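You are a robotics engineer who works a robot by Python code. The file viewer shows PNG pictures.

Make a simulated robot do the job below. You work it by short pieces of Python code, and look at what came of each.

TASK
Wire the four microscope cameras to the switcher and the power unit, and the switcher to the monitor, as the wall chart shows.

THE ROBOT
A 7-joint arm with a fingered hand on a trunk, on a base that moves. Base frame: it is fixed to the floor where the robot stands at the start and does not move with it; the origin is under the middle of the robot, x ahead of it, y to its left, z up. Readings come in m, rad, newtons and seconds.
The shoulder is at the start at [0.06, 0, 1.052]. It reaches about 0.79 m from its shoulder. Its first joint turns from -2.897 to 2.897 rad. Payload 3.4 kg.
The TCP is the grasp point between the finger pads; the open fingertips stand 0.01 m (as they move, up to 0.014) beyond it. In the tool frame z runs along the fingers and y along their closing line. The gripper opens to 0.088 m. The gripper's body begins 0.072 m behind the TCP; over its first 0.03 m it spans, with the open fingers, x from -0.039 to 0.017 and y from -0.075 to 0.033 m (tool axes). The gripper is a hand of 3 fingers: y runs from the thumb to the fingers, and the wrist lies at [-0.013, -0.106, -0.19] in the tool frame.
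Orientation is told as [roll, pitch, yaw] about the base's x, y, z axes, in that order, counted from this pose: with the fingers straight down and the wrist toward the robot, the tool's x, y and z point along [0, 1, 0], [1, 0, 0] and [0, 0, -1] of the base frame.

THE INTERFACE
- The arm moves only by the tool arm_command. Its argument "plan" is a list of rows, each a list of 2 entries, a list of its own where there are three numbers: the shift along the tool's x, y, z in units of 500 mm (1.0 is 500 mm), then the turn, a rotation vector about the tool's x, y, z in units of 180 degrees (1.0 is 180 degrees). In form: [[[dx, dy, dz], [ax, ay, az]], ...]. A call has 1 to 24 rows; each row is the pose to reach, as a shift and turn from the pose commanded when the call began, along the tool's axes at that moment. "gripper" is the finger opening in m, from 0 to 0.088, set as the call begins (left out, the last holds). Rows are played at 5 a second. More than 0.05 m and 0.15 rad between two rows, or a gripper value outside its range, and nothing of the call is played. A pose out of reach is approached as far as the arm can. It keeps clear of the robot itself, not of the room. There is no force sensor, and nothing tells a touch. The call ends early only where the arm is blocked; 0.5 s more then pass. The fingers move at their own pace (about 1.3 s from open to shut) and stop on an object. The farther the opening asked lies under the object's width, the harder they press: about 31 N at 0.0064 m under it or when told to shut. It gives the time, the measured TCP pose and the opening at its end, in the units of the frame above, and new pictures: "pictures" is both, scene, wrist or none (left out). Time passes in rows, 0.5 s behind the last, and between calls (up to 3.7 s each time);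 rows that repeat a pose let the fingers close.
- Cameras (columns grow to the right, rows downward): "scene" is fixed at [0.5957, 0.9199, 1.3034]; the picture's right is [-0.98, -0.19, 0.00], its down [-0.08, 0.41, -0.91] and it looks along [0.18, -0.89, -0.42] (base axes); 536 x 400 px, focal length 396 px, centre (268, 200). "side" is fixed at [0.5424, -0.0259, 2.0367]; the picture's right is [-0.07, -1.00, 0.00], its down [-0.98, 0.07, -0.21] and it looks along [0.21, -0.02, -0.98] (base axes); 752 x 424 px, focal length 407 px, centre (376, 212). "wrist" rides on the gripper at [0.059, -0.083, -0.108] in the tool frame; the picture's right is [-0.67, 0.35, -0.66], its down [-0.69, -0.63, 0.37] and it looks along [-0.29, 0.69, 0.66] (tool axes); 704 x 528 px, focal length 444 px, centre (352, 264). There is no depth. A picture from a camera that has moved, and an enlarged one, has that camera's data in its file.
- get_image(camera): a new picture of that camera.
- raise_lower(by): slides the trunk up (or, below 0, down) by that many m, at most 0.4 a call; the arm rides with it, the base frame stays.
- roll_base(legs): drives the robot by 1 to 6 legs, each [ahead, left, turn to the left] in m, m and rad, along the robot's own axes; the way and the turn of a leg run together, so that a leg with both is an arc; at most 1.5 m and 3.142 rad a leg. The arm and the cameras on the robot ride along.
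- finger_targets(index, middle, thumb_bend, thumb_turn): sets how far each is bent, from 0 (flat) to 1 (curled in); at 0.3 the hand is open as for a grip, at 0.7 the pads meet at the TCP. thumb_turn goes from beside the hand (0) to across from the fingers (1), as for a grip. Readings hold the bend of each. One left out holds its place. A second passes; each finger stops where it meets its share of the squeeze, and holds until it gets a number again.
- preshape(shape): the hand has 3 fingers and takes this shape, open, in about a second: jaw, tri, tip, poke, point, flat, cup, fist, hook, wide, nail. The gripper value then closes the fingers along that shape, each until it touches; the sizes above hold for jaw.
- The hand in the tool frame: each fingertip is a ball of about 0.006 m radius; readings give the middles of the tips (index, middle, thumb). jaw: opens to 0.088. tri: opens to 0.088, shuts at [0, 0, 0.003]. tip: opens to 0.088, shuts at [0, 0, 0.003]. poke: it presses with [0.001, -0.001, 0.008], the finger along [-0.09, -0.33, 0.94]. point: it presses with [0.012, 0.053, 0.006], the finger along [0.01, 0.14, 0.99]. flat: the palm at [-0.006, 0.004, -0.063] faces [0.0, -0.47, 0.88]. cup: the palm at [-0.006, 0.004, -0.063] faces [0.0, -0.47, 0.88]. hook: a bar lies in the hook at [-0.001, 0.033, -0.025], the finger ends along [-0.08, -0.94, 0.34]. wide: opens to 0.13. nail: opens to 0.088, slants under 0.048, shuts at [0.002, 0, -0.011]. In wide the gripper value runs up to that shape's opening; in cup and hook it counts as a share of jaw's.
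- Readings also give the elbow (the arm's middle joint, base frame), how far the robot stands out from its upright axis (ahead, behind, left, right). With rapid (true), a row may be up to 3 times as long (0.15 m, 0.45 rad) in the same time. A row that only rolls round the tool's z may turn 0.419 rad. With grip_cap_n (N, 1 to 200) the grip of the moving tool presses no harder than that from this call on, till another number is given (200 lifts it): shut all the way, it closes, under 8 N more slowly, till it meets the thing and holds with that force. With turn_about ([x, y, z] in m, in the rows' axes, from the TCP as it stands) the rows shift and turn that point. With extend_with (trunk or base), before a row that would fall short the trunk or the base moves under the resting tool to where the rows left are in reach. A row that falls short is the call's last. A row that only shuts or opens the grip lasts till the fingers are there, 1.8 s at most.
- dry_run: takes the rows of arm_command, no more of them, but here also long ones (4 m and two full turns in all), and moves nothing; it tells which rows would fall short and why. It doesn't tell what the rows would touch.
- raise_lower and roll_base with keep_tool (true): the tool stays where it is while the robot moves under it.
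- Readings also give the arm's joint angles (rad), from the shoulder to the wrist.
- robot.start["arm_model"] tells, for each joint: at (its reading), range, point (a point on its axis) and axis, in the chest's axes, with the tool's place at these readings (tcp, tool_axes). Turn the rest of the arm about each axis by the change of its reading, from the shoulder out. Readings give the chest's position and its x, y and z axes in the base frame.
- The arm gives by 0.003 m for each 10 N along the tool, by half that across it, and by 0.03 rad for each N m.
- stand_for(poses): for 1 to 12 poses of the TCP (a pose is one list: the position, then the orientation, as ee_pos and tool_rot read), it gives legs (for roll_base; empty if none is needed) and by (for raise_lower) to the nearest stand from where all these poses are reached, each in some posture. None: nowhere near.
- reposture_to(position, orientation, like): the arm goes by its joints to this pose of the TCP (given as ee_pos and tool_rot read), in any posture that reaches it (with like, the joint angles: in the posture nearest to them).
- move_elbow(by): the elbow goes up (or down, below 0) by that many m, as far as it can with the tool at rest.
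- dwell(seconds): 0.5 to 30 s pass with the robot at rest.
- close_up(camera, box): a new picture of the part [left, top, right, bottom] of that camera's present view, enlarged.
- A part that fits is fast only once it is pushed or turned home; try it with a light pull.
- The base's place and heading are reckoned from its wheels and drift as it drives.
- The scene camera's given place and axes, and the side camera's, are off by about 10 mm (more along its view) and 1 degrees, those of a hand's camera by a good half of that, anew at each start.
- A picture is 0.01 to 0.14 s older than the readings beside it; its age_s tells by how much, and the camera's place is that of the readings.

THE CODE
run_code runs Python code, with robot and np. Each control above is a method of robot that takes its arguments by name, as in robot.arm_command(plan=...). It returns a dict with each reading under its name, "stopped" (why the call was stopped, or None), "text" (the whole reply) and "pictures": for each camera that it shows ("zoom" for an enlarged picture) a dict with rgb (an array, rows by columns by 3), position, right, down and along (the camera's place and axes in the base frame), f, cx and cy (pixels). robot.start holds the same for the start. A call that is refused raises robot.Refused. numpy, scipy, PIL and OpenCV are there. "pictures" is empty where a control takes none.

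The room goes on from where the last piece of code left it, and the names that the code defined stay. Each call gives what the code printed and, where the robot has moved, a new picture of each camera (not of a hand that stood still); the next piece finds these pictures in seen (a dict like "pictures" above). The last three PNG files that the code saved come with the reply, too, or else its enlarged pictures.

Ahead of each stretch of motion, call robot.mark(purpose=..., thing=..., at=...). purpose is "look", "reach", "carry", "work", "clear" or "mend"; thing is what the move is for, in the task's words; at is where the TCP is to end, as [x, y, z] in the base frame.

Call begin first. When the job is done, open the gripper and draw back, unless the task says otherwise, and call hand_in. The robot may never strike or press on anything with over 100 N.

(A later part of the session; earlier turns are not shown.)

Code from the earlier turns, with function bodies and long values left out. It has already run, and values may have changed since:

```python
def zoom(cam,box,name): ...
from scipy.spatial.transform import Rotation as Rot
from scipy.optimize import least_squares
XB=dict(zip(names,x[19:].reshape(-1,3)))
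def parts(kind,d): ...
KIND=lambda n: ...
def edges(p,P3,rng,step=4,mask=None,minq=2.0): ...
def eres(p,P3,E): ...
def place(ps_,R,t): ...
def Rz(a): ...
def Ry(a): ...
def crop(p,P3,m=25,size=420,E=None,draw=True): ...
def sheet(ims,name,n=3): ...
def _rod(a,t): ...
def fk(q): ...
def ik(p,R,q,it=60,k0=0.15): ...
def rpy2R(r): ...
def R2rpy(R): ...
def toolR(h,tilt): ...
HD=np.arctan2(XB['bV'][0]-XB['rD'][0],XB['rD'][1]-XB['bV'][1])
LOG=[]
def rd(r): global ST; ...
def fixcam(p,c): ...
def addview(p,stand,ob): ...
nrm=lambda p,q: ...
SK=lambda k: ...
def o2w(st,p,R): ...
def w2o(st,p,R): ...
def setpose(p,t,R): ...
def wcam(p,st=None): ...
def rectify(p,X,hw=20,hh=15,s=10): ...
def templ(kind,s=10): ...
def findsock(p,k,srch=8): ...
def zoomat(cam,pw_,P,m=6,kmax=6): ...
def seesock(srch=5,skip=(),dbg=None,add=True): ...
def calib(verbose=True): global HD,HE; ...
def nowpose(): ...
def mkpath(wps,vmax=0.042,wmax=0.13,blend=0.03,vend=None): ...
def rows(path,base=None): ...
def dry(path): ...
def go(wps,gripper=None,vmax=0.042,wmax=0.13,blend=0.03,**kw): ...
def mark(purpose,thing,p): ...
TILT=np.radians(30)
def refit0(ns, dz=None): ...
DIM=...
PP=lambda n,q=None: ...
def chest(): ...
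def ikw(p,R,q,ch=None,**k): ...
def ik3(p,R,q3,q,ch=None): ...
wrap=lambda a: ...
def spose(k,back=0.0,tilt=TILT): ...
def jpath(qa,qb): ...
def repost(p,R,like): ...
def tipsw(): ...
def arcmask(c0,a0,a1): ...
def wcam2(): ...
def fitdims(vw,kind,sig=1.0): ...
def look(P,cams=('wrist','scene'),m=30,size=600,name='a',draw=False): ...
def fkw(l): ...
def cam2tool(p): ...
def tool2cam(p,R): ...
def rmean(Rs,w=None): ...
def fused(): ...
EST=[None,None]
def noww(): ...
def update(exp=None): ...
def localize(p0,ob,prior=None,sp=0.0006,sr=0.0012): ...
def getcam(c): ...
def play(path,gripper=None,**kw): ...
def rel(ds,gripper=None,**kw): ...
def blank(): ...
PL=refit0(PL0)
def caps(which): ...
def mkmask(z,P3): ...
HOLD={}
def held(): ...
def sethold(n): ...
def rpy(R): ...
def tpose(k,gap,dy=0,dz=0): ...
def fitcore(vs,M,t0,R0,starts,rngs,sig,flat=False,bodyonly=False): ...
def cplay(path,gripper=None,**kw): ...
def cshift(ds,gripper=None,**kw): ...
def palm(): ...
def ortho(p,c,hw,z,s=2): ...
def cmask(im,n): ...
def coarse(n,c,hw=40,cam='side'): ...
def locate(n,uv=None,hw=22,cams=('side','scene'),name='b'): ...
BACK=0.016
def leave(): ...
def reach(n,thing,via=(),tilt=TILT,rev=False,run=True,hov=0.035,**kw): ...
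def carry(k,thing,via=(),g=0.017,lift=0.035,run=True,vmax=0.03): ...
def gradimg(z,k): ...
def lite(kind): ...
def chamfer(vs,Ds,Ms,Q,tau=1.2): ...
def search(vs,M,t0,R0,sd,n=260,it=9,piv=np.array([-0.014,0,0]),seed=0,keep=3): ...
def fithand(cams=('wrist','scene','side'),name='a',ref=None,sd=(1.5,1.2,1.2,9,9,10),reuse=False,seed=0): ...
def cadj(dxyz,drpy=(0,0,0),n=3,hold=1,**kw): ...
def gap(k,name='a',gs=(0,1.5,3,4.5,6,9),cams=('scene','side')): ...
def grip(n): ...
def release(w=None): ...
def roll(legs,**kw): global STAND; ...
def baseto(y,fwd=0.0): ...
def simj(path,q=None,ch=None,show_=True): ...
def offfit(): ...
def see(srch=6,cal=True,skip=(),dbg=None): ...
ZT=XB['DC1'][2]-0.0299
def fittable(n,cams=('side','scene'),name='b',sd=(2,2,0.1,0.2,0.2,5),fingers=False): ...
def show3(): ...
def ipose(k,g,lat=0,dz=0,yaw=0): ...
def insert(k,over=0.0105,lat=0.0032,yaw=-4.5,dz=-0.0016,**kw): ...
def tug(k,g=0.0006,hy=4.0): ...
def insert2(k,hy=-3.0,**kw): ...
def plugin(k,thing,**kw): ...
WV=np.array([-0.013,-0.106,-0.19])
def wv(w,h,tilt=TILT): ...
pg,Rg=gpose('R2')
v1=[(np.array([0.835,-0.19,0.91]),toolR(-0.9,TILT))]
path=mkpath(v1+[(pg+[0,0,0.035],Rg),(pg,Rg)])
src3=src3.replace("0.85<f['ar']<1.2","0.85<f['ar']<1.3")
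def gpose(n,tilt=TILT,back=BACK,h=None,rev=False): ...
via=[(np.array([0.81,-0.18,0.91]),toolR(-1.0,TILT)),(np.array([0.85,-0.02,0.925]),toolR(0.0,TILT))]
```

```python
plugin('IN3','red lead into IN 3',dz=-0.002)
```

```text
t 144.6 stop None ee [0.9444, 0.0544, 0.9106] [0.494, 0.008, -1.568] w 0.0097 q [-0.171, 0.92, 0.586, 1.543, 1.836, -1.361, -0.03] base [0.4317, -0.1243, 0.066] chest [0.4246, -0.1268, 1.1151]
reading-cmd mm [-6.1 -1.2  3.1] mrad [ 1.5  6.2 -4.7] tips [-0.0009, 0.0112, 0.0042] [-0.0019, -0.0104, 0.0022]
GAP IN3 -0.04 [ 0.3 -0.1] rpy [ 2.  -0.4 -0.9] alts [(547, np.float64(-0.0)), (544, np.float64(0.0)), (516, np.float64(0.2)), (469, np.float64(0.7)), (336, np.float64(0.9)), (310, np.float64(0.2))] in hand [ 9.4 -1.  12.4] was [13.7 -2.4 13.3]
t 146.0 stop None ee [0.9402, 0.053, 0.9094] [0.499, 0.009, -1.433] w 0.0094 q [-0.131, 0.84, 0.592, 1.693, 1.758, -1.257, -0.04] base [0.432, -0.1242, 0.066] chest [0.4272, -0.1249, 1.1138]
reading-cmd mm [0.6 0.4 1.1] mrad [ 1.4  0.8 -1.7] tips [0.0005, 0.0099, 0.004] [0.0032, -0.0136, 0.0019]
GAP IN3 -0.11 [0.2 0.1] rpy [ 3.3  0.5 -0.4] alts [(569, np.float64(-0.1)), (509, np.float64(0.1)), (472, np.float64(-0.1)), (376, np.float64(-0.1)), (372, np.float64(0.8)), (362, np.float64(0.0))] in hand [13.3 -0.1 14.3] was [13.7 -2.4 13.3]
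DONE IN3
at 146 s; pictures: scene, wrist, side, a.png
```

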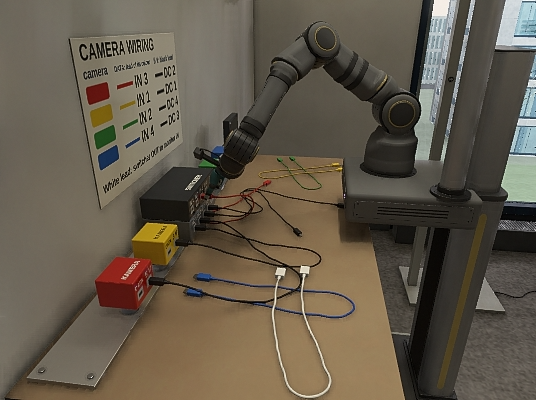

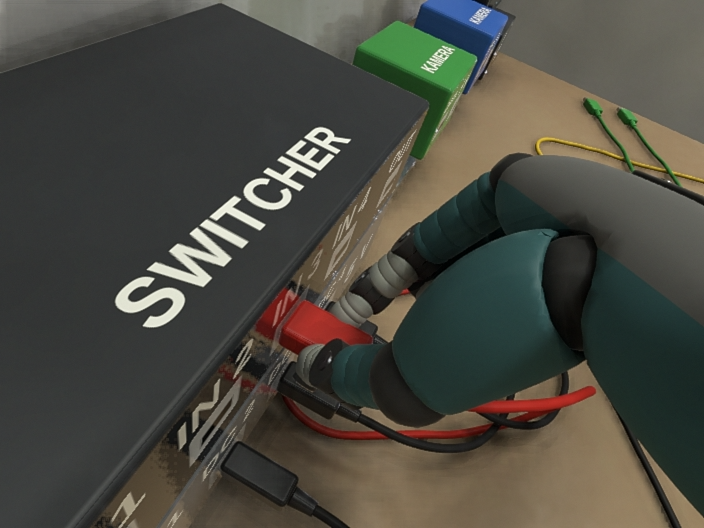

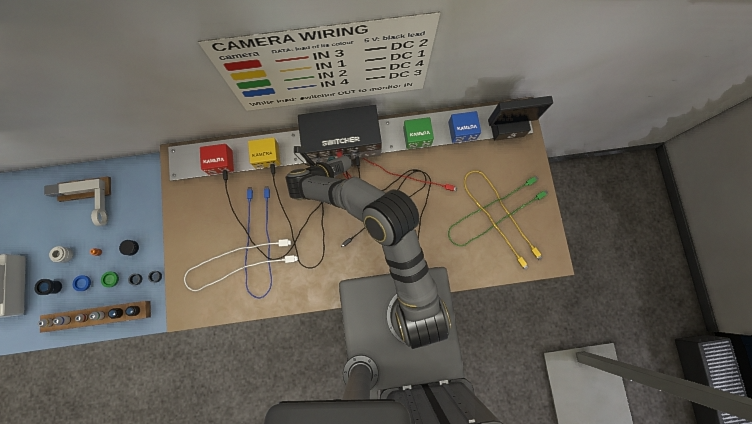

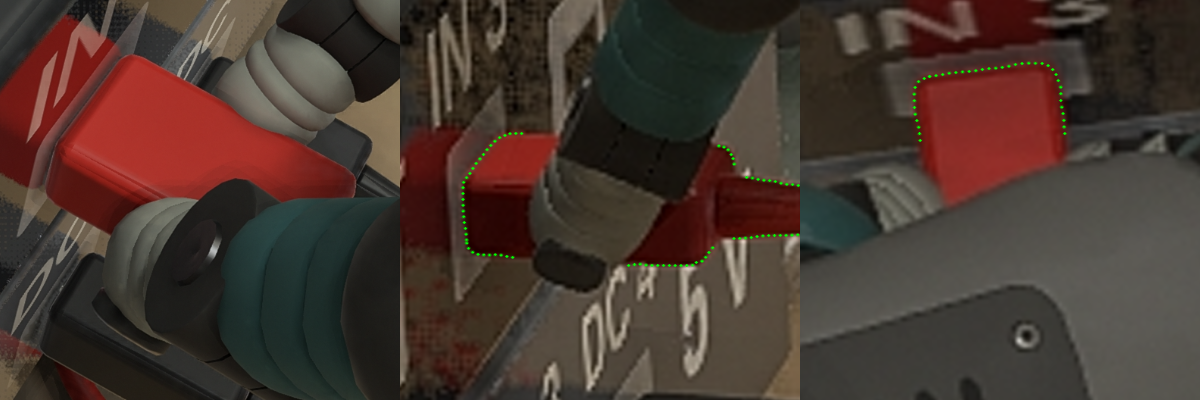

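```python
locate('R1')
mark('clear','red lead',leave()[0]);release()
v1=[leave(),(np.array([0.875,-0.03,0.95]),toolR(-0.1,TILT)),(np.array([0.85,-0.2,0.92]),toolR(-1.1,TILT))]
pg,Rg=gpose('R1');simj(mkpath(v1+[(pg+[0,0,0.035],Rg),(pg,Rg)]));print('wrist',pg+Rg@WV)
if reach('R1','red lead',v1): grip('R1')
zoom('side',[310,140,490,260],'a')
```

```text
coarse R1 0.91 [ 0.8388 -0.2864  0.8234 -1.885 ] -108.0
scores [(862, [0.0, 0.0, -2.0]), (857, [0.0, 0.0, -2.0]), (753, [-0.0, 0.0, -1.0])]
fit dx [-0.07 -0.22  0.12 -0.    0.33 -2.05] sd [0.12 0.09 0.17 0.3  0.66 0.33] med [('side', 141, 0.05), ('scene', 61, 0.16)]
R1 [ 0.8382 -0.2861  0.8236 -1.9207] heading -110.0 [  -0.     0.3 -113.6]
t 147.4 stop None ee [0.9405, 0.0523, 0.91] [0.499, 0.011, -1.434] w 0.024 q [-0.129, 0.838, 0.593, 1.695, 1.759, -1.257, -0.038] base [0.4318, -0.1243, 0.066] chest [0.4268, -0.125, 1.1138]
reading-cmd mm [0.2 0.2 0.8] mrad [ 3.3  0.4 -4.1] tips [0.0004, 0.019, 0.0039] [0.0, -0.0196, 0.0034]
sim q end [ 0.39  1.25  0.29  1.09  2.61 -1.64  0.59] q5 1.78 2.62 q6 -1.67 -1.26 min|q6| 1.26 q7 -0.03 0.59 q4 1.09 2.0
wrist [ 0.9789 -0.2054  0.9855]
21 every row is in reach
fingertips at the last pose, as now bent (base frame): [[0.836, -0.262, 0.824], [0.867, -0.242, 0.859], [0.873, -0.275, 0.825]]
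t 152.3 stop None ee [0.8546, -0.2662, 0.8297] [0.525, -0.001, 2.803] w 0.0303 q [0.393, 1.248, 0.3, 1.084, 2.602, -1.655, 0.595] base [0.4318, -0.1242, 0.066] chest [0.4286, -0.1258, 1.1156]
reading-expected mm [ 2.4 -0.2  2.4] mrad [-0.1  1.4  3.5]
t 153.6 stop None ee [0.8542, -0.2665, 0.8302] [0.527, -0.002, 2.803] w 0.0056 q [0.394, 1.248, 0.3, 1.084, 2.602, -1.656, 0.595] base [0.4318, -0.1243, 0.066] chest [0.4284, -0.1258, 1.1155]
reading-expected mm [-0.6 -0.1  0.8] mrad [-0.7  1.1 -0.4]
tips [[0.0, 0.011, 0.0038], [-0.0074, -0.0039, -0.0396], [0.0015, -0.0126, 0.0027]] [12.7 -1.  15. ]
at 154 s; pictures: scene, wrist, side, b.png, a.png
```

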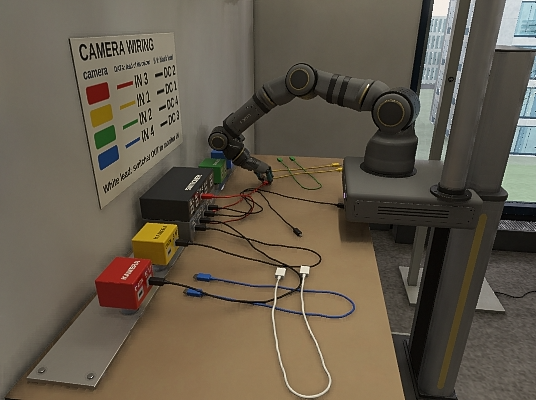

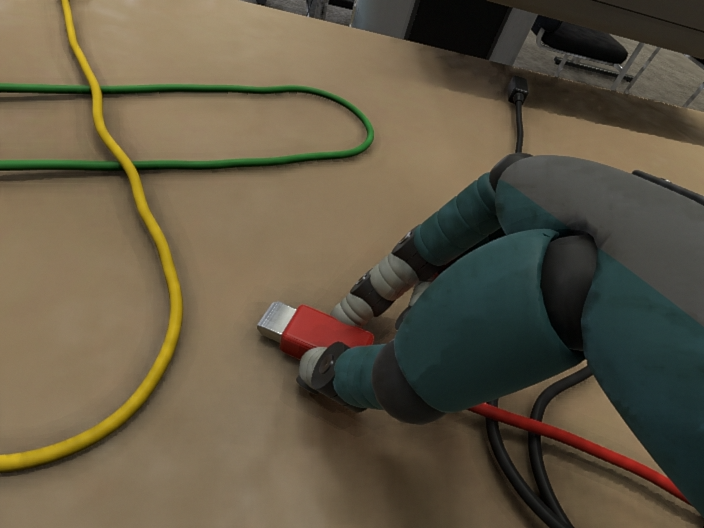

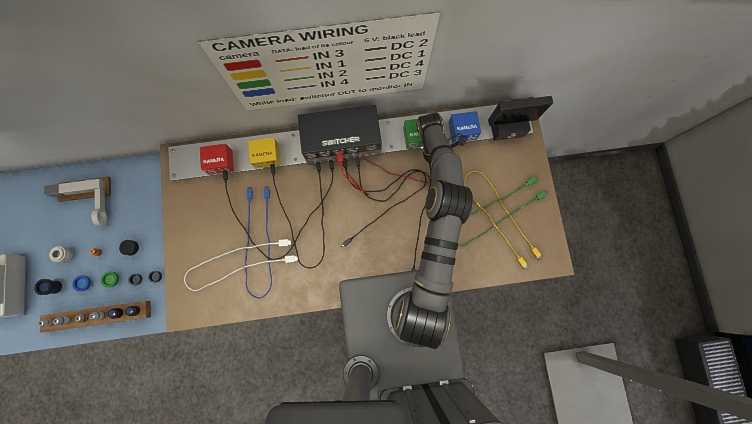

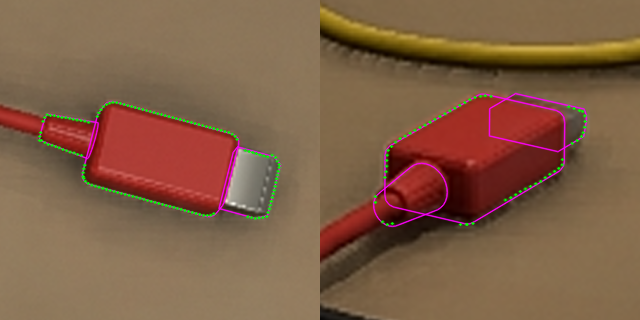

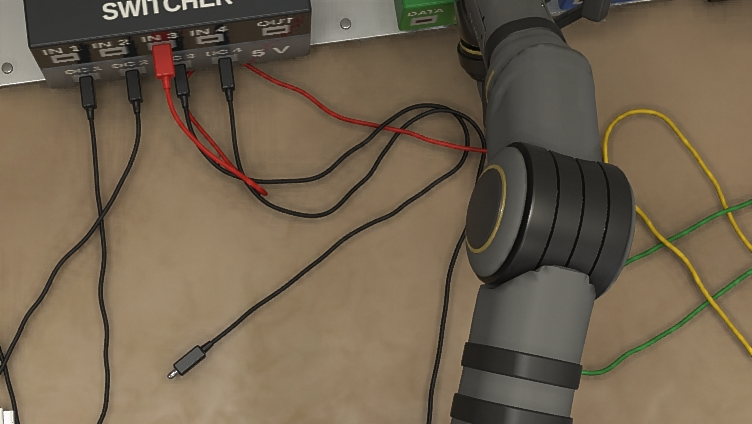

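```python
HOLD['R']=toolR(0,TILT).T;mark('carry','red lead to the red camera DATA',tpose('rD',0)[0])
p,R=noww();path=mkpath([(p+[0,0,0.04],R),(np.array([0.82,-0.19,0.93]),toolR(-1.0,TILT)),(np.array([0.835,-0.05,0.965]),toolR(0.15,TILT))]);simj(path);print(dry(path));play(path)
print(baseto(0.185));roll(baseto(0.185));see(12)
zoom('side',[270,140,450,260],'a');zoom('scene',[180,170,330,280],'b')
```

```text
sim q end [ 0.16  0.27  0.72  2.36  1.84 -1.03  0.05] q5 1.84 2.61 q6 -1.67 -1.03 min|q6| 1.03 q7 0.05 0.6 q4 1.12 2.36
every row is in reach
fingertips at the last pose, as now bent (base frame): [[0.846, -0.058, 0.96], [0.816, -0.049, 0.996], [0.843, -0.036, 0.961]]
t 158.1 stop None ee [0.8429, -0.0488, 0.9627] [0.523, -0.004, -1.417] w 0.0078 q [0.138, 0.272, 0.698, 2.354, 1.838, -1.026, 0.049] base [0.4318, -0.1243, 0.066] chest [0.4284, -0.1256, 1.1154]
reading-expected mm [-1.2 -0.5 -2.7] mrad [-2.8  1.3 -4.4]
[[-0.0748, 0.3144, 0.0]]
t 160.8 stop None ee [0.7464, 0.2672, 0.9617] [0.523, -0.004, -1.418] w 0.0068 q [0.138, 0.272, 0.698, 2.354, 1.838, -1.026, 0.049] base [0.3294, 0.1898, 0.071] chest [0.3308, 0.1909, 1.1141]
IN1(-7.0,-1.0|0.95,1.14) IN2(-7.2,-1.0|0.96,1.13) IN4(-7.6,-1.1|0.96,1.13) OUT(-8.0,-1.2|0.96,1.12)
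OFF [-9.1 -8.5 -9.8] chi2 1/8
loc d [ 0.15  0.81 -0.12  0.06  0.06  0.06] chi2 1.4/8
at 162 s; pictures: scene, wrist, side, a.png, b.png
```

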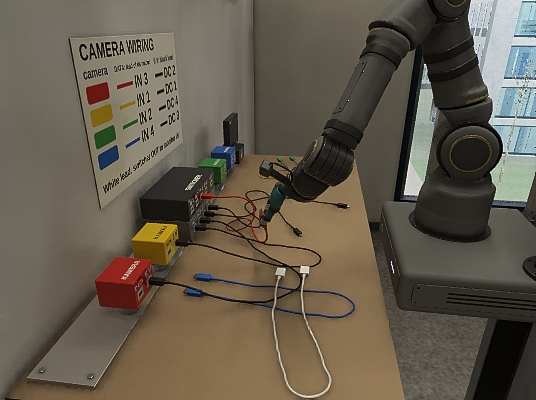

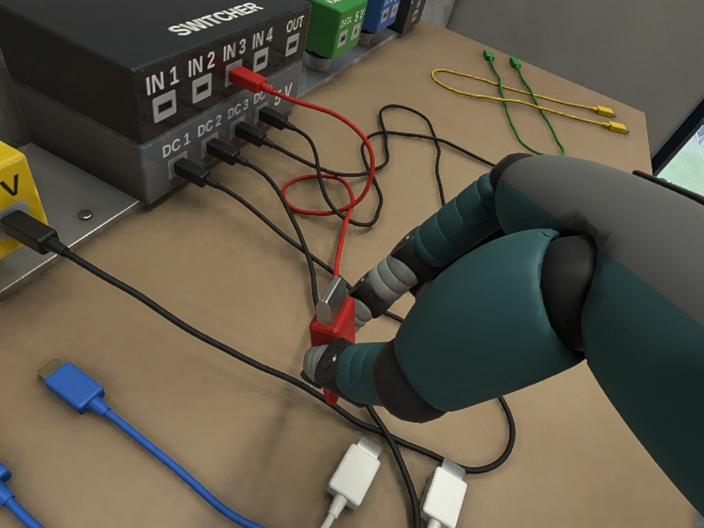

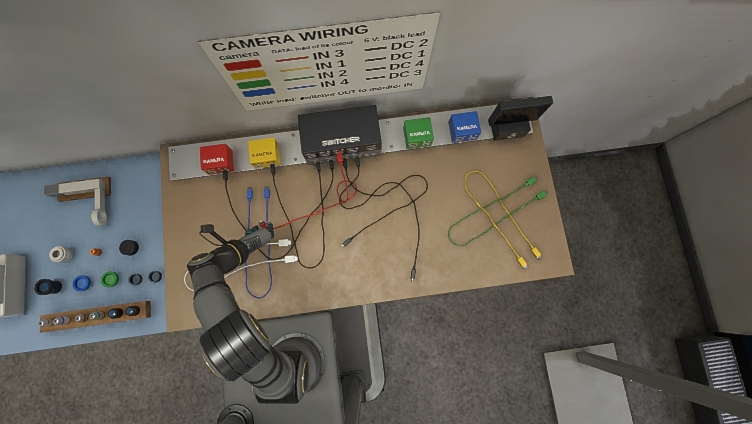

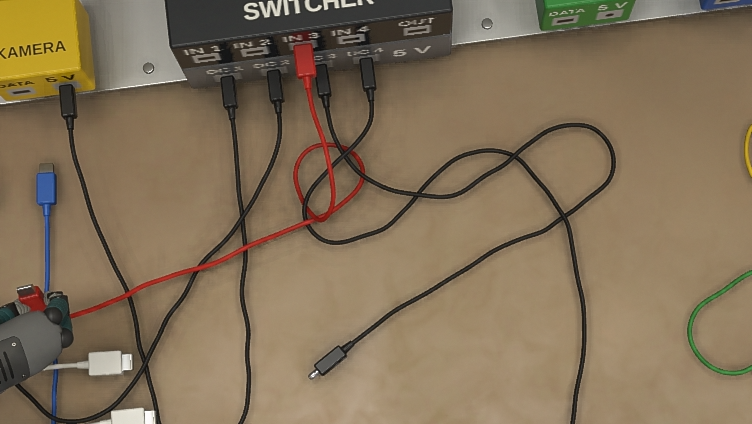

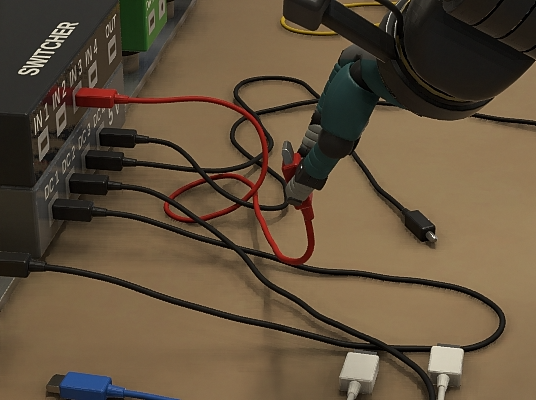

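```python
def pitchhold(deg):
    c=np.array([0.001,-0.001,0.0032]);Q=Ry(np.radians(deg));HOLD['t']=c+Q@(HOLD['t']-c);HOLD['R']=Q@HOLD['R']
H0=(HOLD['t'].copy(),HOLD['R'].copy());pitchhold(62);print(rpy(held()[1]));fithand(sd=(1.5,1.2,1.5,8,10,8))
```

```text
[ -0.4 -61.9   5. ]
scores [(300, [-4.0, -17.0, 6.0]), (201, [-9.0, -18.0, 17.0]), (198, [-8.0, -18.0, 16.0])]
fit dx [ -1.2   -1.21   2.38  -4.31 -16.78   6.36] sd [0.24 0.3  0.18 0.75 0.38 0.55] med [('wrist', 82, 0.11), ('scene', 26, 0.21), ('side', 2, 0.06)]
in hand [11.9 -1.5 -6. ] plug rpy [-34.7 -76.5  36.6]
at 167 s; pictures: a.png
```

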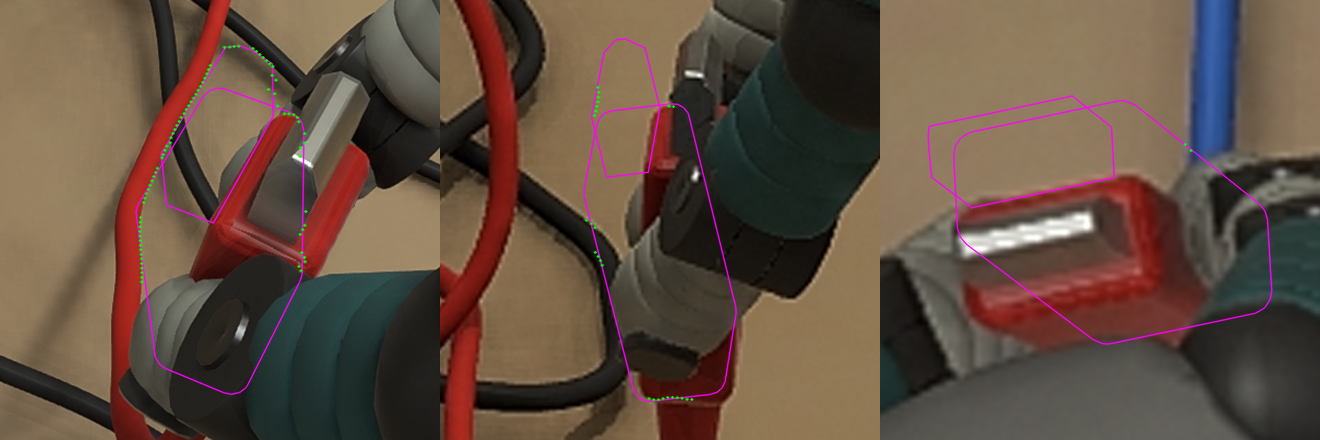

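```python
update();h=np.radians(72);R=toolR(h,TILT);d=np.array([np.cos(h),np.sin(h),0])
pe=np.array([0.80,0.46,ZT+0.0112])
path=mkpath([(np.array([0.755,0.32,0.935]),toolR(0.8,TILT)),(pe-0.095*d+[0,0,0.062],R),(pe-0.05*d+[0,0,0.022],R),(pe-0.015*d+[0,0,0.005],R),(pe,R)],vmax=0.022,blend=0.015);simj(path);print(len(path),dry(path))
mark('mend','red plug that swung in the pinch',pe);play(path)
HOLD['t'],HOLD['R']=H0[0].copy(),H0[1].copy();HOLD['t'][2]-=0.001;fithand(sd=(1.5,1.2,1.5,8,8,8))
zoom('side',[200,140,400,260],'b')
```

```text
sim q end [-0.04  0.93  0.56  1.99  0.68 -0.71  0.01] q5 0.51 1.8 q6 -1.0 -0.61 min|q6| 0.61 q7 0.01 0.16 q4 1.99 2.47
16 every row is in reach
fingertips at the last pose, as now bent (base frame): [[0.814, 0.469, 0.828], [0.793, 0.44, 0.869], [0.795, 0.475, 0.828]]
t 174.7 stop None ee [0.8048, 0.4671, 0.8297] [0.523, 0.002, -0.308] w 0.0077 q [-0.044, 0.92, 0.55, 1.995, 0.681, -0.703, 0.012] base [0.3294, 0.1896, 0.071] chest [0.3312, 0.1907, 1.1136]
reading-expected mm [-0.1 -0.9  0.2] mrad [ 0.4  3.2 -2.6]
scores [(929, [2.0, -11.0, 4.0]), (924, [2.0, -11.0, 4.0]), (899, [2.0, -12.0, 5.0])]
fit dx [ -1.36  -1.29   4.86   2.34 -10.86   4.26] sd [0.03 0.07 0.1  0.8  0.35 0.2 ] med [('wrist', 151, 0.06), ('scene', 118, 0.11), ('side', 30, 0.27)]
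in hand [15.  -0.7  6.7] plug rpy [  2.1 -10.9  72.4]
at 179 s; pictures: scene, wrist, side, a.png, b.png
```

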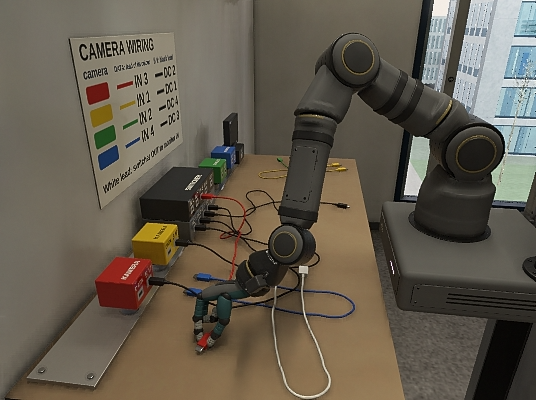

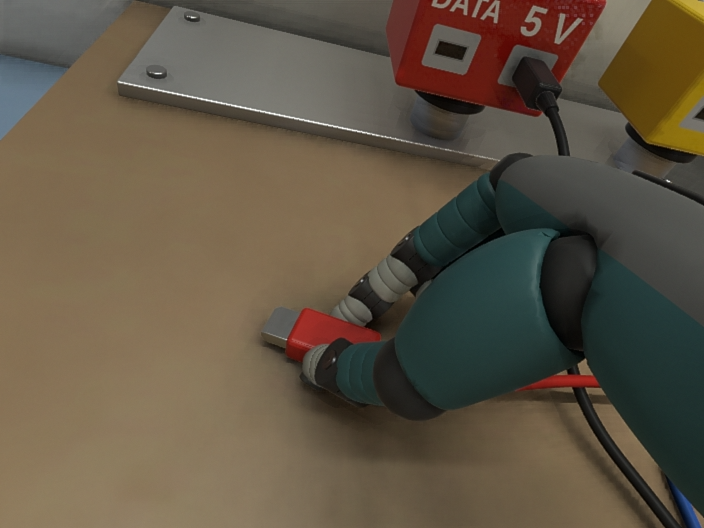

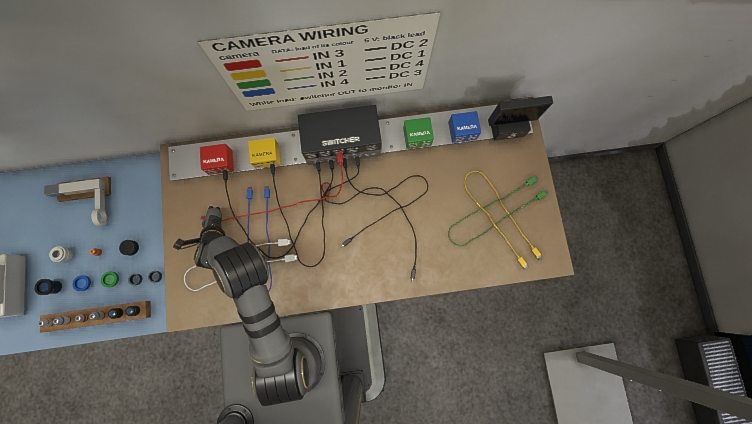

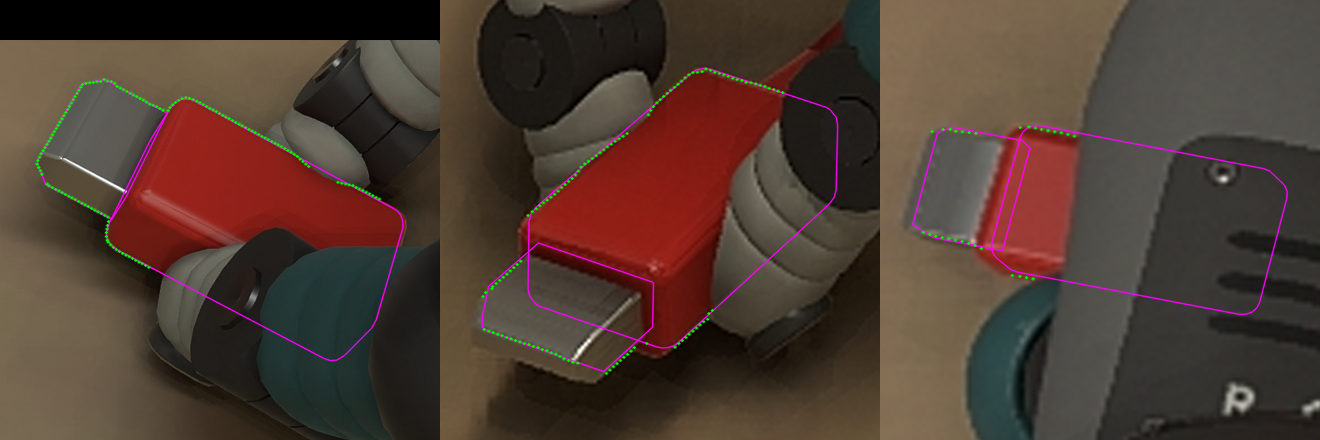

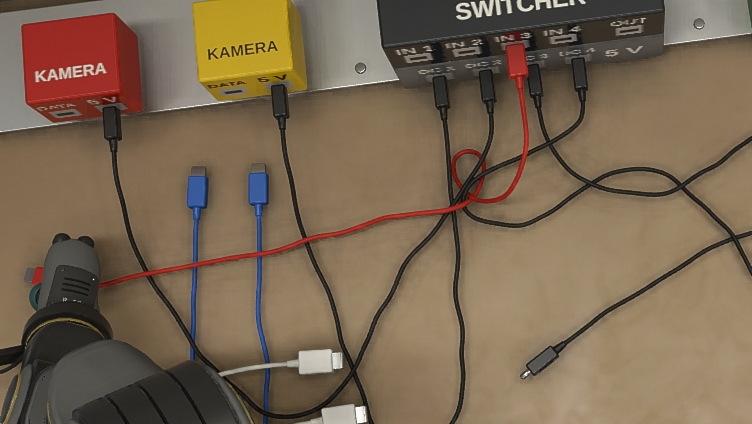

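```python
zoom('side',[305,165,375,215],'a');zoom('scene',[195,190,285,257],'b')
```

```text
at 183 s; pictures: a.png, b.png
```

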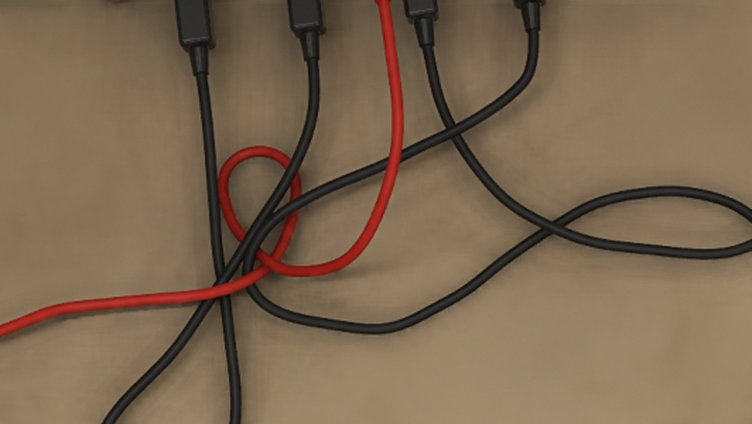

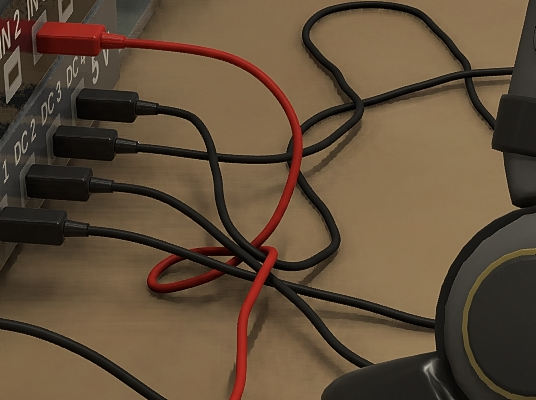

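```python
update()
via=[(np.array([0.825,0.44,0.862]),toolR(0.6,TILT-0.1))]
p,R=noww();pt,Rt=tpose('rD',0.019);print(np.degrees(R2rpy(Rt)));simj(mkpath([(p+[0,0,0.02],R)]+via+[(pt,Rt)]))
if carry('rD','red lead to the red camera DATA',via,lift=0.018,g=0.019,vmax=0.025): see();fithand(ref='rD')
```

```text
[ 19.2249  -2.7308 -90.4514]
sim q end [-0.44  1.39  0.58  0.65  1.87 -1.61 -0.49] q5 0.74 1.87 q6 -1.61 -0.69 min|q6| 0.69 q7 -0.49 -0.01 q4 0.65 2.02
13 every row is in reach
fingertips at the last pose, as now bent (base frame): [[0.898, 0.431, 0.878], [0.873, 0.443, 0.926], [0.898, 0.451, 0.879]]
t 190.0 stop None ee [0.8976, 0.4396, 0.8817] [0.339, -0.048, -1.565] w 0.0069 q [-0.449, 1.384, 0.553, 0.642, 1.887, -1.6, -0.496] base [0.3294, 0.1896, 0.071] chest [0.3313, 0.191, 1.1136]
reading-expected mm [ 1.   1.6 -0.2] mrad [-1.1 -3.8  4.1]

scores [(580, [2.0, 8.0, 3.0]), (565, [2.0, 8.0, 3.0]), (555, [1.0, 9.0, 2.0])]
fit dx [-2.28  2.47 -3.12  1.4   7.65  2.59] sd [0.04 0.14 0.17 0.87 0.49 0.37] med [('wrist', 141, 0.04), ('scene', 39, 0.15), ('side', 34, 0.25)]
in hand [11.  -3.9 10.4] plug rpy [1.5 7.5 2.8]
front rel socket (in,left,up) mm [-21.     3.81  -5.04] tip [-11.79   4.26  -6.25]
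at 190 s; pictures: scene, wrist, side, a.png
```

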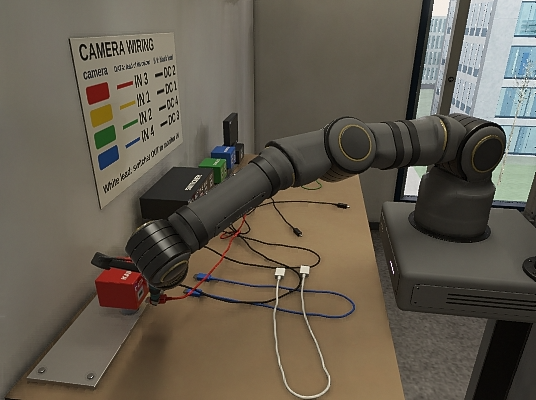

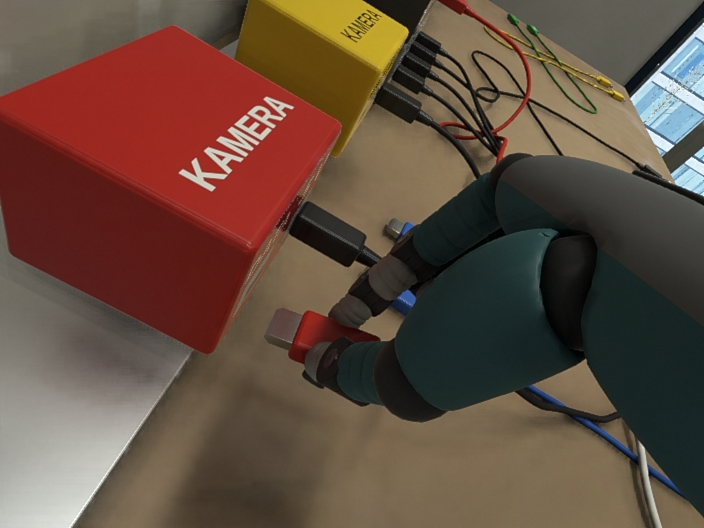

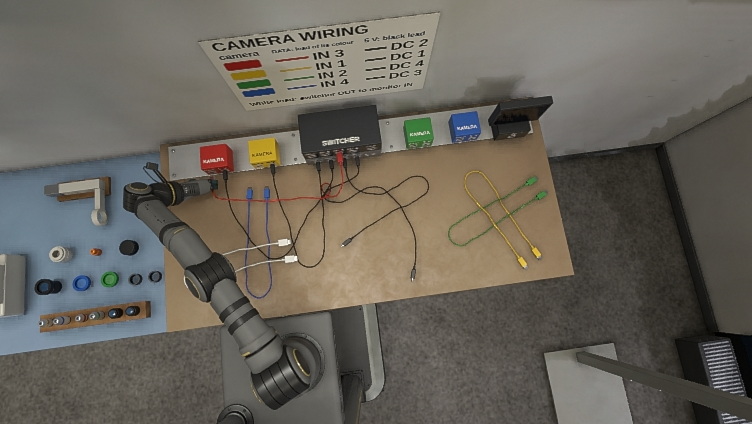

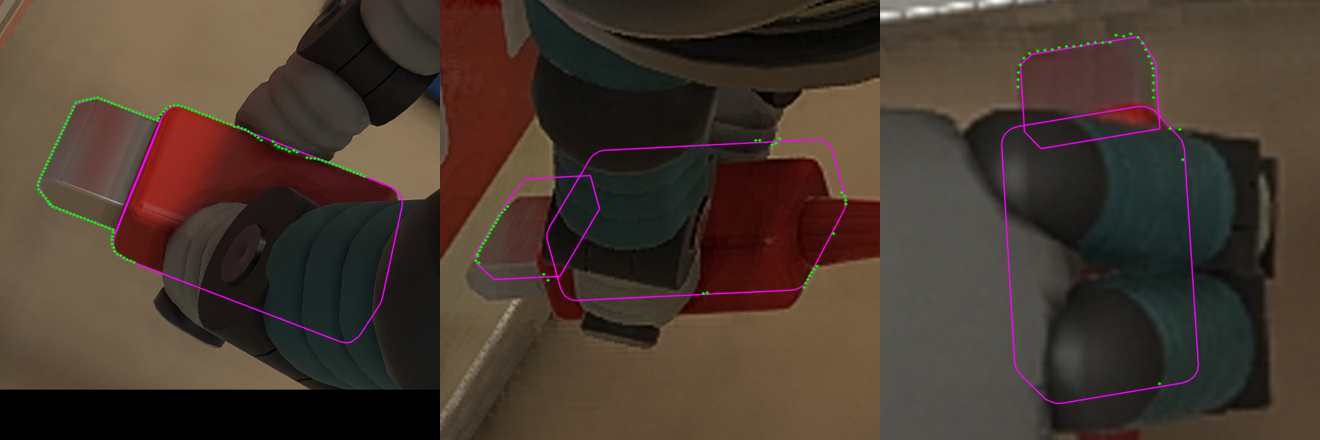

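```python
for l in LOG[-14:]: print(l['time_s'],l['width'],l['bend'],l['fingertips'])
def fithand2(cams=('wrist','scene','side'),name='a',ref=None,sd=(1.5,1.2,1.5,5,6,5),ws=1.5):
    """like fithand, but the hand's own pose may be off by ws mm"""
    kind=HOLD['kind'];M=parts(kind,DIM[kind])[:2];t0,R0=held();vs=[]
    for c in cams:
        z=zoomat(c,getcam(c),np.concatenate(place(M,R0,t0)),20 if c=='wrist' else 6);k=z['f']/np.linalg.norm(t0-z['position'])/1000
        m=mkmask(z,caps(HOLD.get('mask',{}).get(c,'t' if c!='side' else 'ti'))+([palm()] if c=='side' else []));vs.append((c,z,k,m))
    piv=np.array([-0.014,0,0]);iw=cams.index('wrist');vw=[vs[iw]];vo=[v for v in vs if v[0]!='wrist']
    t1,R1,_,_=fitcore(vw,M,t0,R0,search(vw,lite(kind),t0,R0,sd,n=150,it=7,keep=2),(0.8,0.5),np.array(sd)*1.5)
    st=search(vo,lite(kind),t1,R1,(2,2,2.5,2,2,2),n=150,it=7,keep=3)
    def pose(x): R=R1@Rot.from_rotvec(np.radians(x[3:6])).as_matrix();return t1+R1@(piv+x[:3]/1000)-R@piv,R
    def P(x,c): t,R=pose(x);return place(M,R,t-(x[6:]/1000 if c=='wrist' else 0))
    out=[]
    for x0 in st:
        x=np.r_[x0[:3],0,0,0,R1@x0[:3]]
        for mm in(0.8,0.5,0.4,0.35):
            Es=[edges(z,P(x,c),max(2,mm*k),max(1.5,k*0.4),m) for c,z,k,m in vs]
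            s=least_squares(lambda x:np.concatenate([eres(z,P(x,c),E)/np.hypot(0.6,0.08*k) for (c,z,k,m),E in zip(vs,Es)]+[x[6:]/ws*2,x[:6]/np.array([3,3,3,5,5,5])]),x,loss='cauchy',f_scale=1+2*mm,max_nfev=8);x=s.x
        out.append((sum((np.exp(-0.5*(eres(z,P(x,c),E)/np.hypot(0.7,0.1*k))**2)*np.sqrt(np.minimum(E[:,5],25))).sum() for (c,z,k,m),E in zip(vs,Es)),x,Es))
    out.sort(key=lambda a:-a[0]);sc,x,Es=out[0];t,R=pose(x);EST[0]=EST[0]+x[6:]/1000;p,Rt=noww();HOLD['t']=Rt.T@(t-p);HOLD['R']=Rt.T@R
    print('scores',[int(o[0]) for o in out],'hand shift',x[6:].round(2),'med',[(c,len(E),round(float(np.median(abs(eres(z,P(x,c),E)))/k),2)) for (c,z,k,m),E in zip(vs,Es) if len(E)])
    print('in hand',(HOLD['t']*1000).round(1),'plug rpy',rpy(R))
    if ref: print('front rel socket (in,left,up) mm',(Rz(-HD)@(t-XB[ref])*1000).round(2),'tip',(Rz(-HD)@(t+R[:,0]*0.0093-XB[ref])*1000).round(2))
    if name: sheet([crop(z,P(x,c),4*k,440,E) for (c,z,k,m),E in zip(vs,Es)],name,len(vs))
update();fithand2(ref='rD')
```

```text
130.5 0.0203 [0.59, 0.93, 0.6, 1.0] [[0.0012, 0.0165, 0.004], [-0.0074, -0.003, -0.0399], [-0.0003, -0.0183, 0.0027]]
131.6 0.0203 [0.59, 0.93, 0.6, 1.0] [[0.0012, 0.0165, 0.004], [-0.0074, -0.003, -0.0399], [-0.0003, -0.0183, 0.0027]]
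135.8 0.0324 [0.56, 0.93, 0.55, 1.0] [[0.001, 0.0207, 0.0035], [-0.0074, -0.003, -0.0399], [0.0013, -0.0226, 0.0033]]
137.1 0.0085 [0.65, 0.93, 0.66, 1.0] [[-0.0009, 0.0107, 0.0042], [-0.0074, -0.003, -0.0399], [0.0011, -0.0127, 0.0034]]
142.0 0.0104 [0.65, 1.0, 0.64, 1.0] [[-0.0001, 0.0103, 0.0028], [-0.0065, -0.0016, -0.0491], [-0.0001, -0.0129, 0.0021]]
144.6 0.0097 [0.64, 1.0, 0.65, 1.0] [[-0.0009, 0.0112, 0.0042], [-0.0065, -0.0016, -0.0491], [-0.0019, -0.0104, 0.0022]]
146.0 0.0094 [0.65, 1.0, 0.64, 1.0] [[0.0005, 0.0099, 0.004], [-0.0065, -0.0016, -0.0491], [0.0032, -0.0136, 0.0019]]
147.4 0.024 [0.57, 0.94, 0.59, 1.0] [[0.0004, 0.019, 0.0039], [-0.0079, -0.0035, -0.0412], [0.0, -0.0196, 0.0034]]
152.3 0.0303 [0.54, 0.93, 0.56, 1.0] [[0.0008, 0.0223, 0.0044], [-0.0074, -0.0039, -0.0396], [0.0011, -0.0228, 0.0029]]
153.6 0.0056 [0.63, 0.93, 0.66, 1.0] [[0.0, 0.011, 0.0038], [-0.0074, -0.0039, -0.0396], [0.0015, -0.0126, 0.0027]]
158.1 0.0078 [0.66, 1.0, 0.66, 1.0] [[0.0014, 0.0092, 0.0029], [-0.007, -0.0026, -0.0491], [0.0004, -0.0112, 0.0018]]
160.8 0.0068 [0.65, 1.0, 0.66, 1.0] [[0.0007, 0.0104, 0.004], [-0.007, -0.0026, -0.0491], [0.0002, -0.0104, 0.0025]]
174.7 0.0077 [0.68, 1.0, 0.66, 1.0] [[0.0003, 0.0077, 0.0023], [-0.007, -0.0016, -0.0497], [0.0021, -0.0092, 0.0014]]
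190.0 0.0069 [0.65, 1.0, 0.66, 1.0] [[0.0002, 0.0101, 0.0038], [-0.0069, -0.0009, -0.0484], [0.0015, -0.0104, 0.0024]]
scores [(494, [-6.0, 2.0, -1.0]), (492, [-6.0, 2.0, -1.0])]
fit dx [ 0.23 -1.15 -1.47 -5.6   2.92 -1.85] sd [0.07 0.46 0.59 1.84 1.1  0.76] med [('wrist', 141, 0.03)]
scores [1059, 1050, 1049] hand shift [ 0.29  0.53 -1.18] med [('wrist', 144, 0.04), ('scene', 116, 0.05), ('side', 31, 0.13)]
in hand [10.8 -3.4 11. ] plug rpy [0.2 8.1 2.5]
front rel socket (in,left,up) mm [-20.04   4.82  -7.03] tip [-10.85   5.21  -8.35]
at 190 s; pictures: a.png
```

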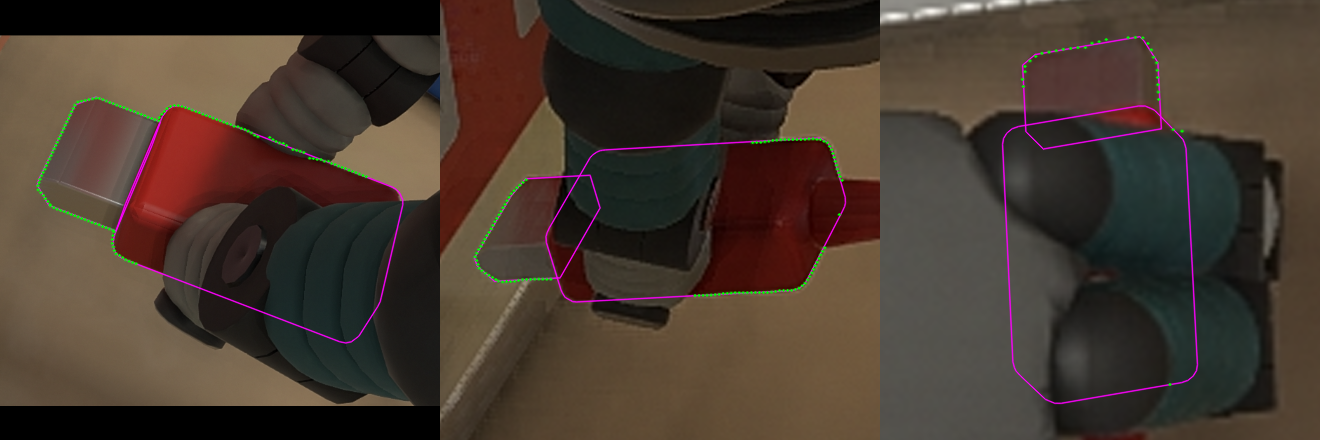

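```python
def dryins(k): 
    return dry([ipose(k,0.01),ipose(k,0.0),ipose(k,-0.0105,0.003,-0.002,-2)])
print(dryins('rD'))
go([tpose('rD',0.0155)],vmax=0.008,wmax=0.06);see();fithand2(ref='rD',sd=(1,1,1,3,3,3),ws=0.7)
```

```text
would fall short: row 3 (row 3: the arm is stretched; short by 0.004 m and 0.017 rad; the last pose is in reach with the trunk moved by -0.05 m; with extend_with the robot looks for a place from which the rows are in reach)
fingertips at the last pose, as now bent (base frame): [[0.927, 0.431, 0.882], [0.897, 0.446, 0.925], [0.928, 0.451, 0.883]]
t 191.4 stop None ee [0.8995, 0.4355, 0.8861] [0.478, -0.039, -1.617] w 0.0074 q [-0.431, 1.316, 0.525, 0.801, 1.848, -1.548, -0.29] base [0.3294, 0.1896, 0.071] chest [0.3313, 0.191, 1.1136]
reading-expected mm [-1.4 -1.   0.9] mrad [-2.1  3.2 -2.4]

scores [(468, [-3.0, 1.0, -2.0]), (463, [-3.0, 1.0, -2.0])]
fit dx [ 0.06 -0.5  -0.94 -3.36  2.18 -2.95] sd [0.08 0.42 0.56 1.61 1.01 0.69] med [('wrist', 141, 0.02)]
scores [998, 995, 966] hand shift [0.16 0.36 0.08] med [('wrist', 143, 0.03), ('scene', 100, 0.08), ('side', 47, 0.15)]
in hand [10.6 -3.1 11.1] plug rpy [ 0.1  0.7 -2.1]
front rel socket (in,left,up) mm [-15.95  -0.34   0.25] tip [-6.66 -0.68  0.14]
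at 191 s; pictures: scene, wrist, side, a.png
```

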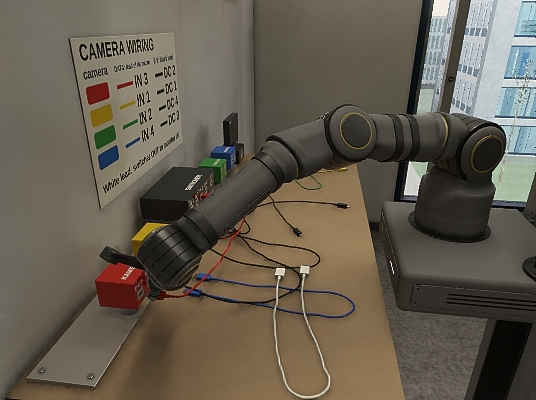

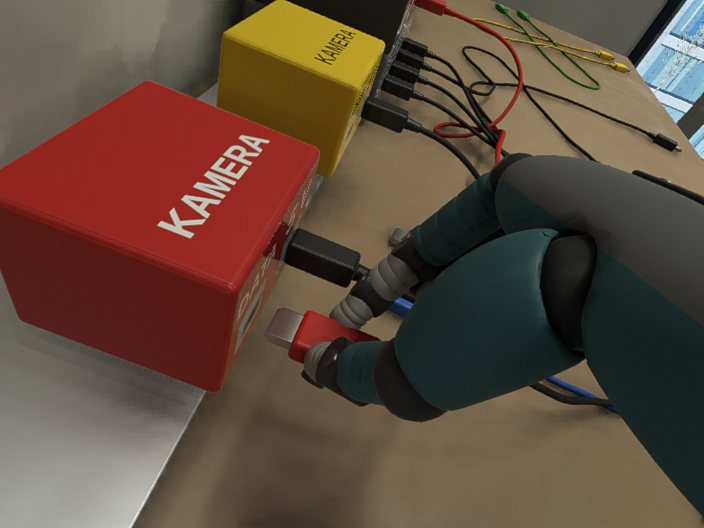

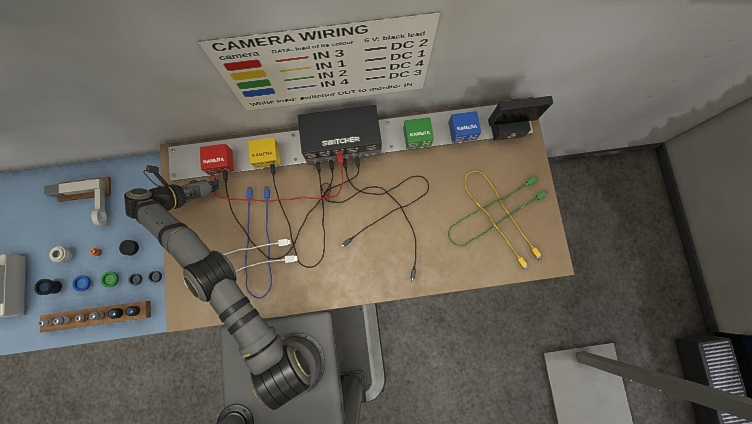

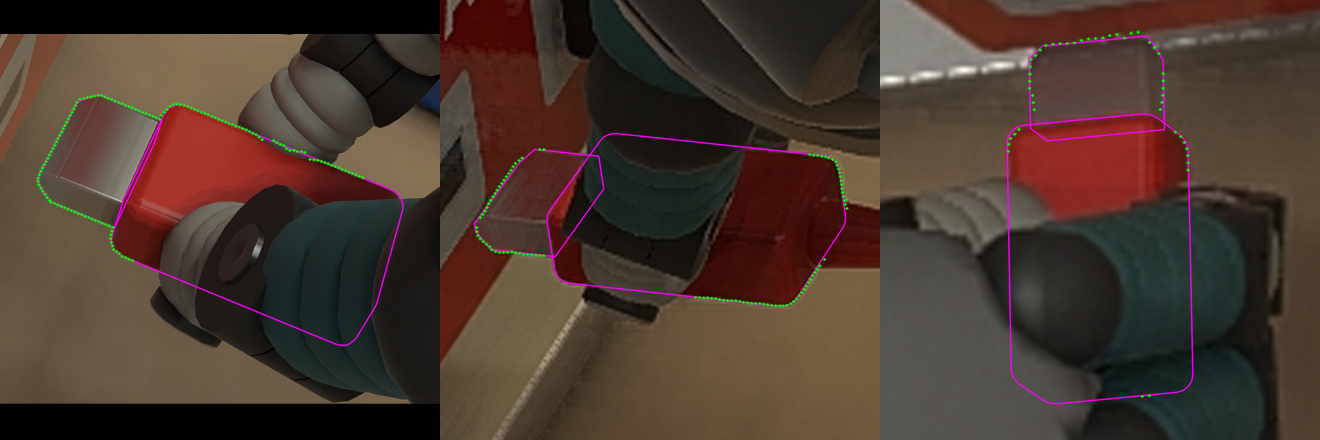

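```python
p_,R_=noww()
roll([[0.035,0,0]],keep_tool=True);print(ST['text'][:60],(noww()[0]-p_)*1000);see();fithand2(ref='rD',sd=(1,1,1,3,3,3),ws=3);print(dryins('rD'))
```

```text
t 193.3 stop None ee [0.9012, 0.4371, 0.8865] [0.478, -0.039, -1.617] w 0.0081 q [-0.389, 1.189, 0.546, 1.082, 1.866, -1.529, -0.136] base [0.3671, 0.1906, 0.059] chest [0.366, 0.1937, 1.1146]
time_s: 193.3
ee_pos: [0.9012, 0.4371, 0.8865]
tool_rot: [0. [-0.2287  0.4551  0.434 ]

scores [(421, [3.0, -3.0, -8.0]), (418, [3.0, -3.0, -8.0])]
fit dx [ 1.62 -1.83 -1.06  3.58 -2.14 -8.45] sd [0.1  0.48 0.66 0.97 0.73 0.5 ] med [('wrist', 120, 0.02)]
scores [927, 924, 920] hand shift [-0.34  0.43  0.86] med [('wrist', 123, 0.03), ('scene', 104, 0.11), ('side', 37, 0.17)]
in hand [12.   0.2 12. ] plug rpy [  4.8  -1.1 -10.6]
front rel socket (in,left,up) mm [-15.23  -2.92   1.5 ] tip [-6.09 -4.62  1.69]
every row is in reach
fingertips at the last pose, as now bent (base frame): [[0.928, 0.432, 0.881], [0.897, 0.445, 0.925], [0.929, 0.452, 0.883]]
at 193 s; pictures: scene, wrist, side, a.png
```

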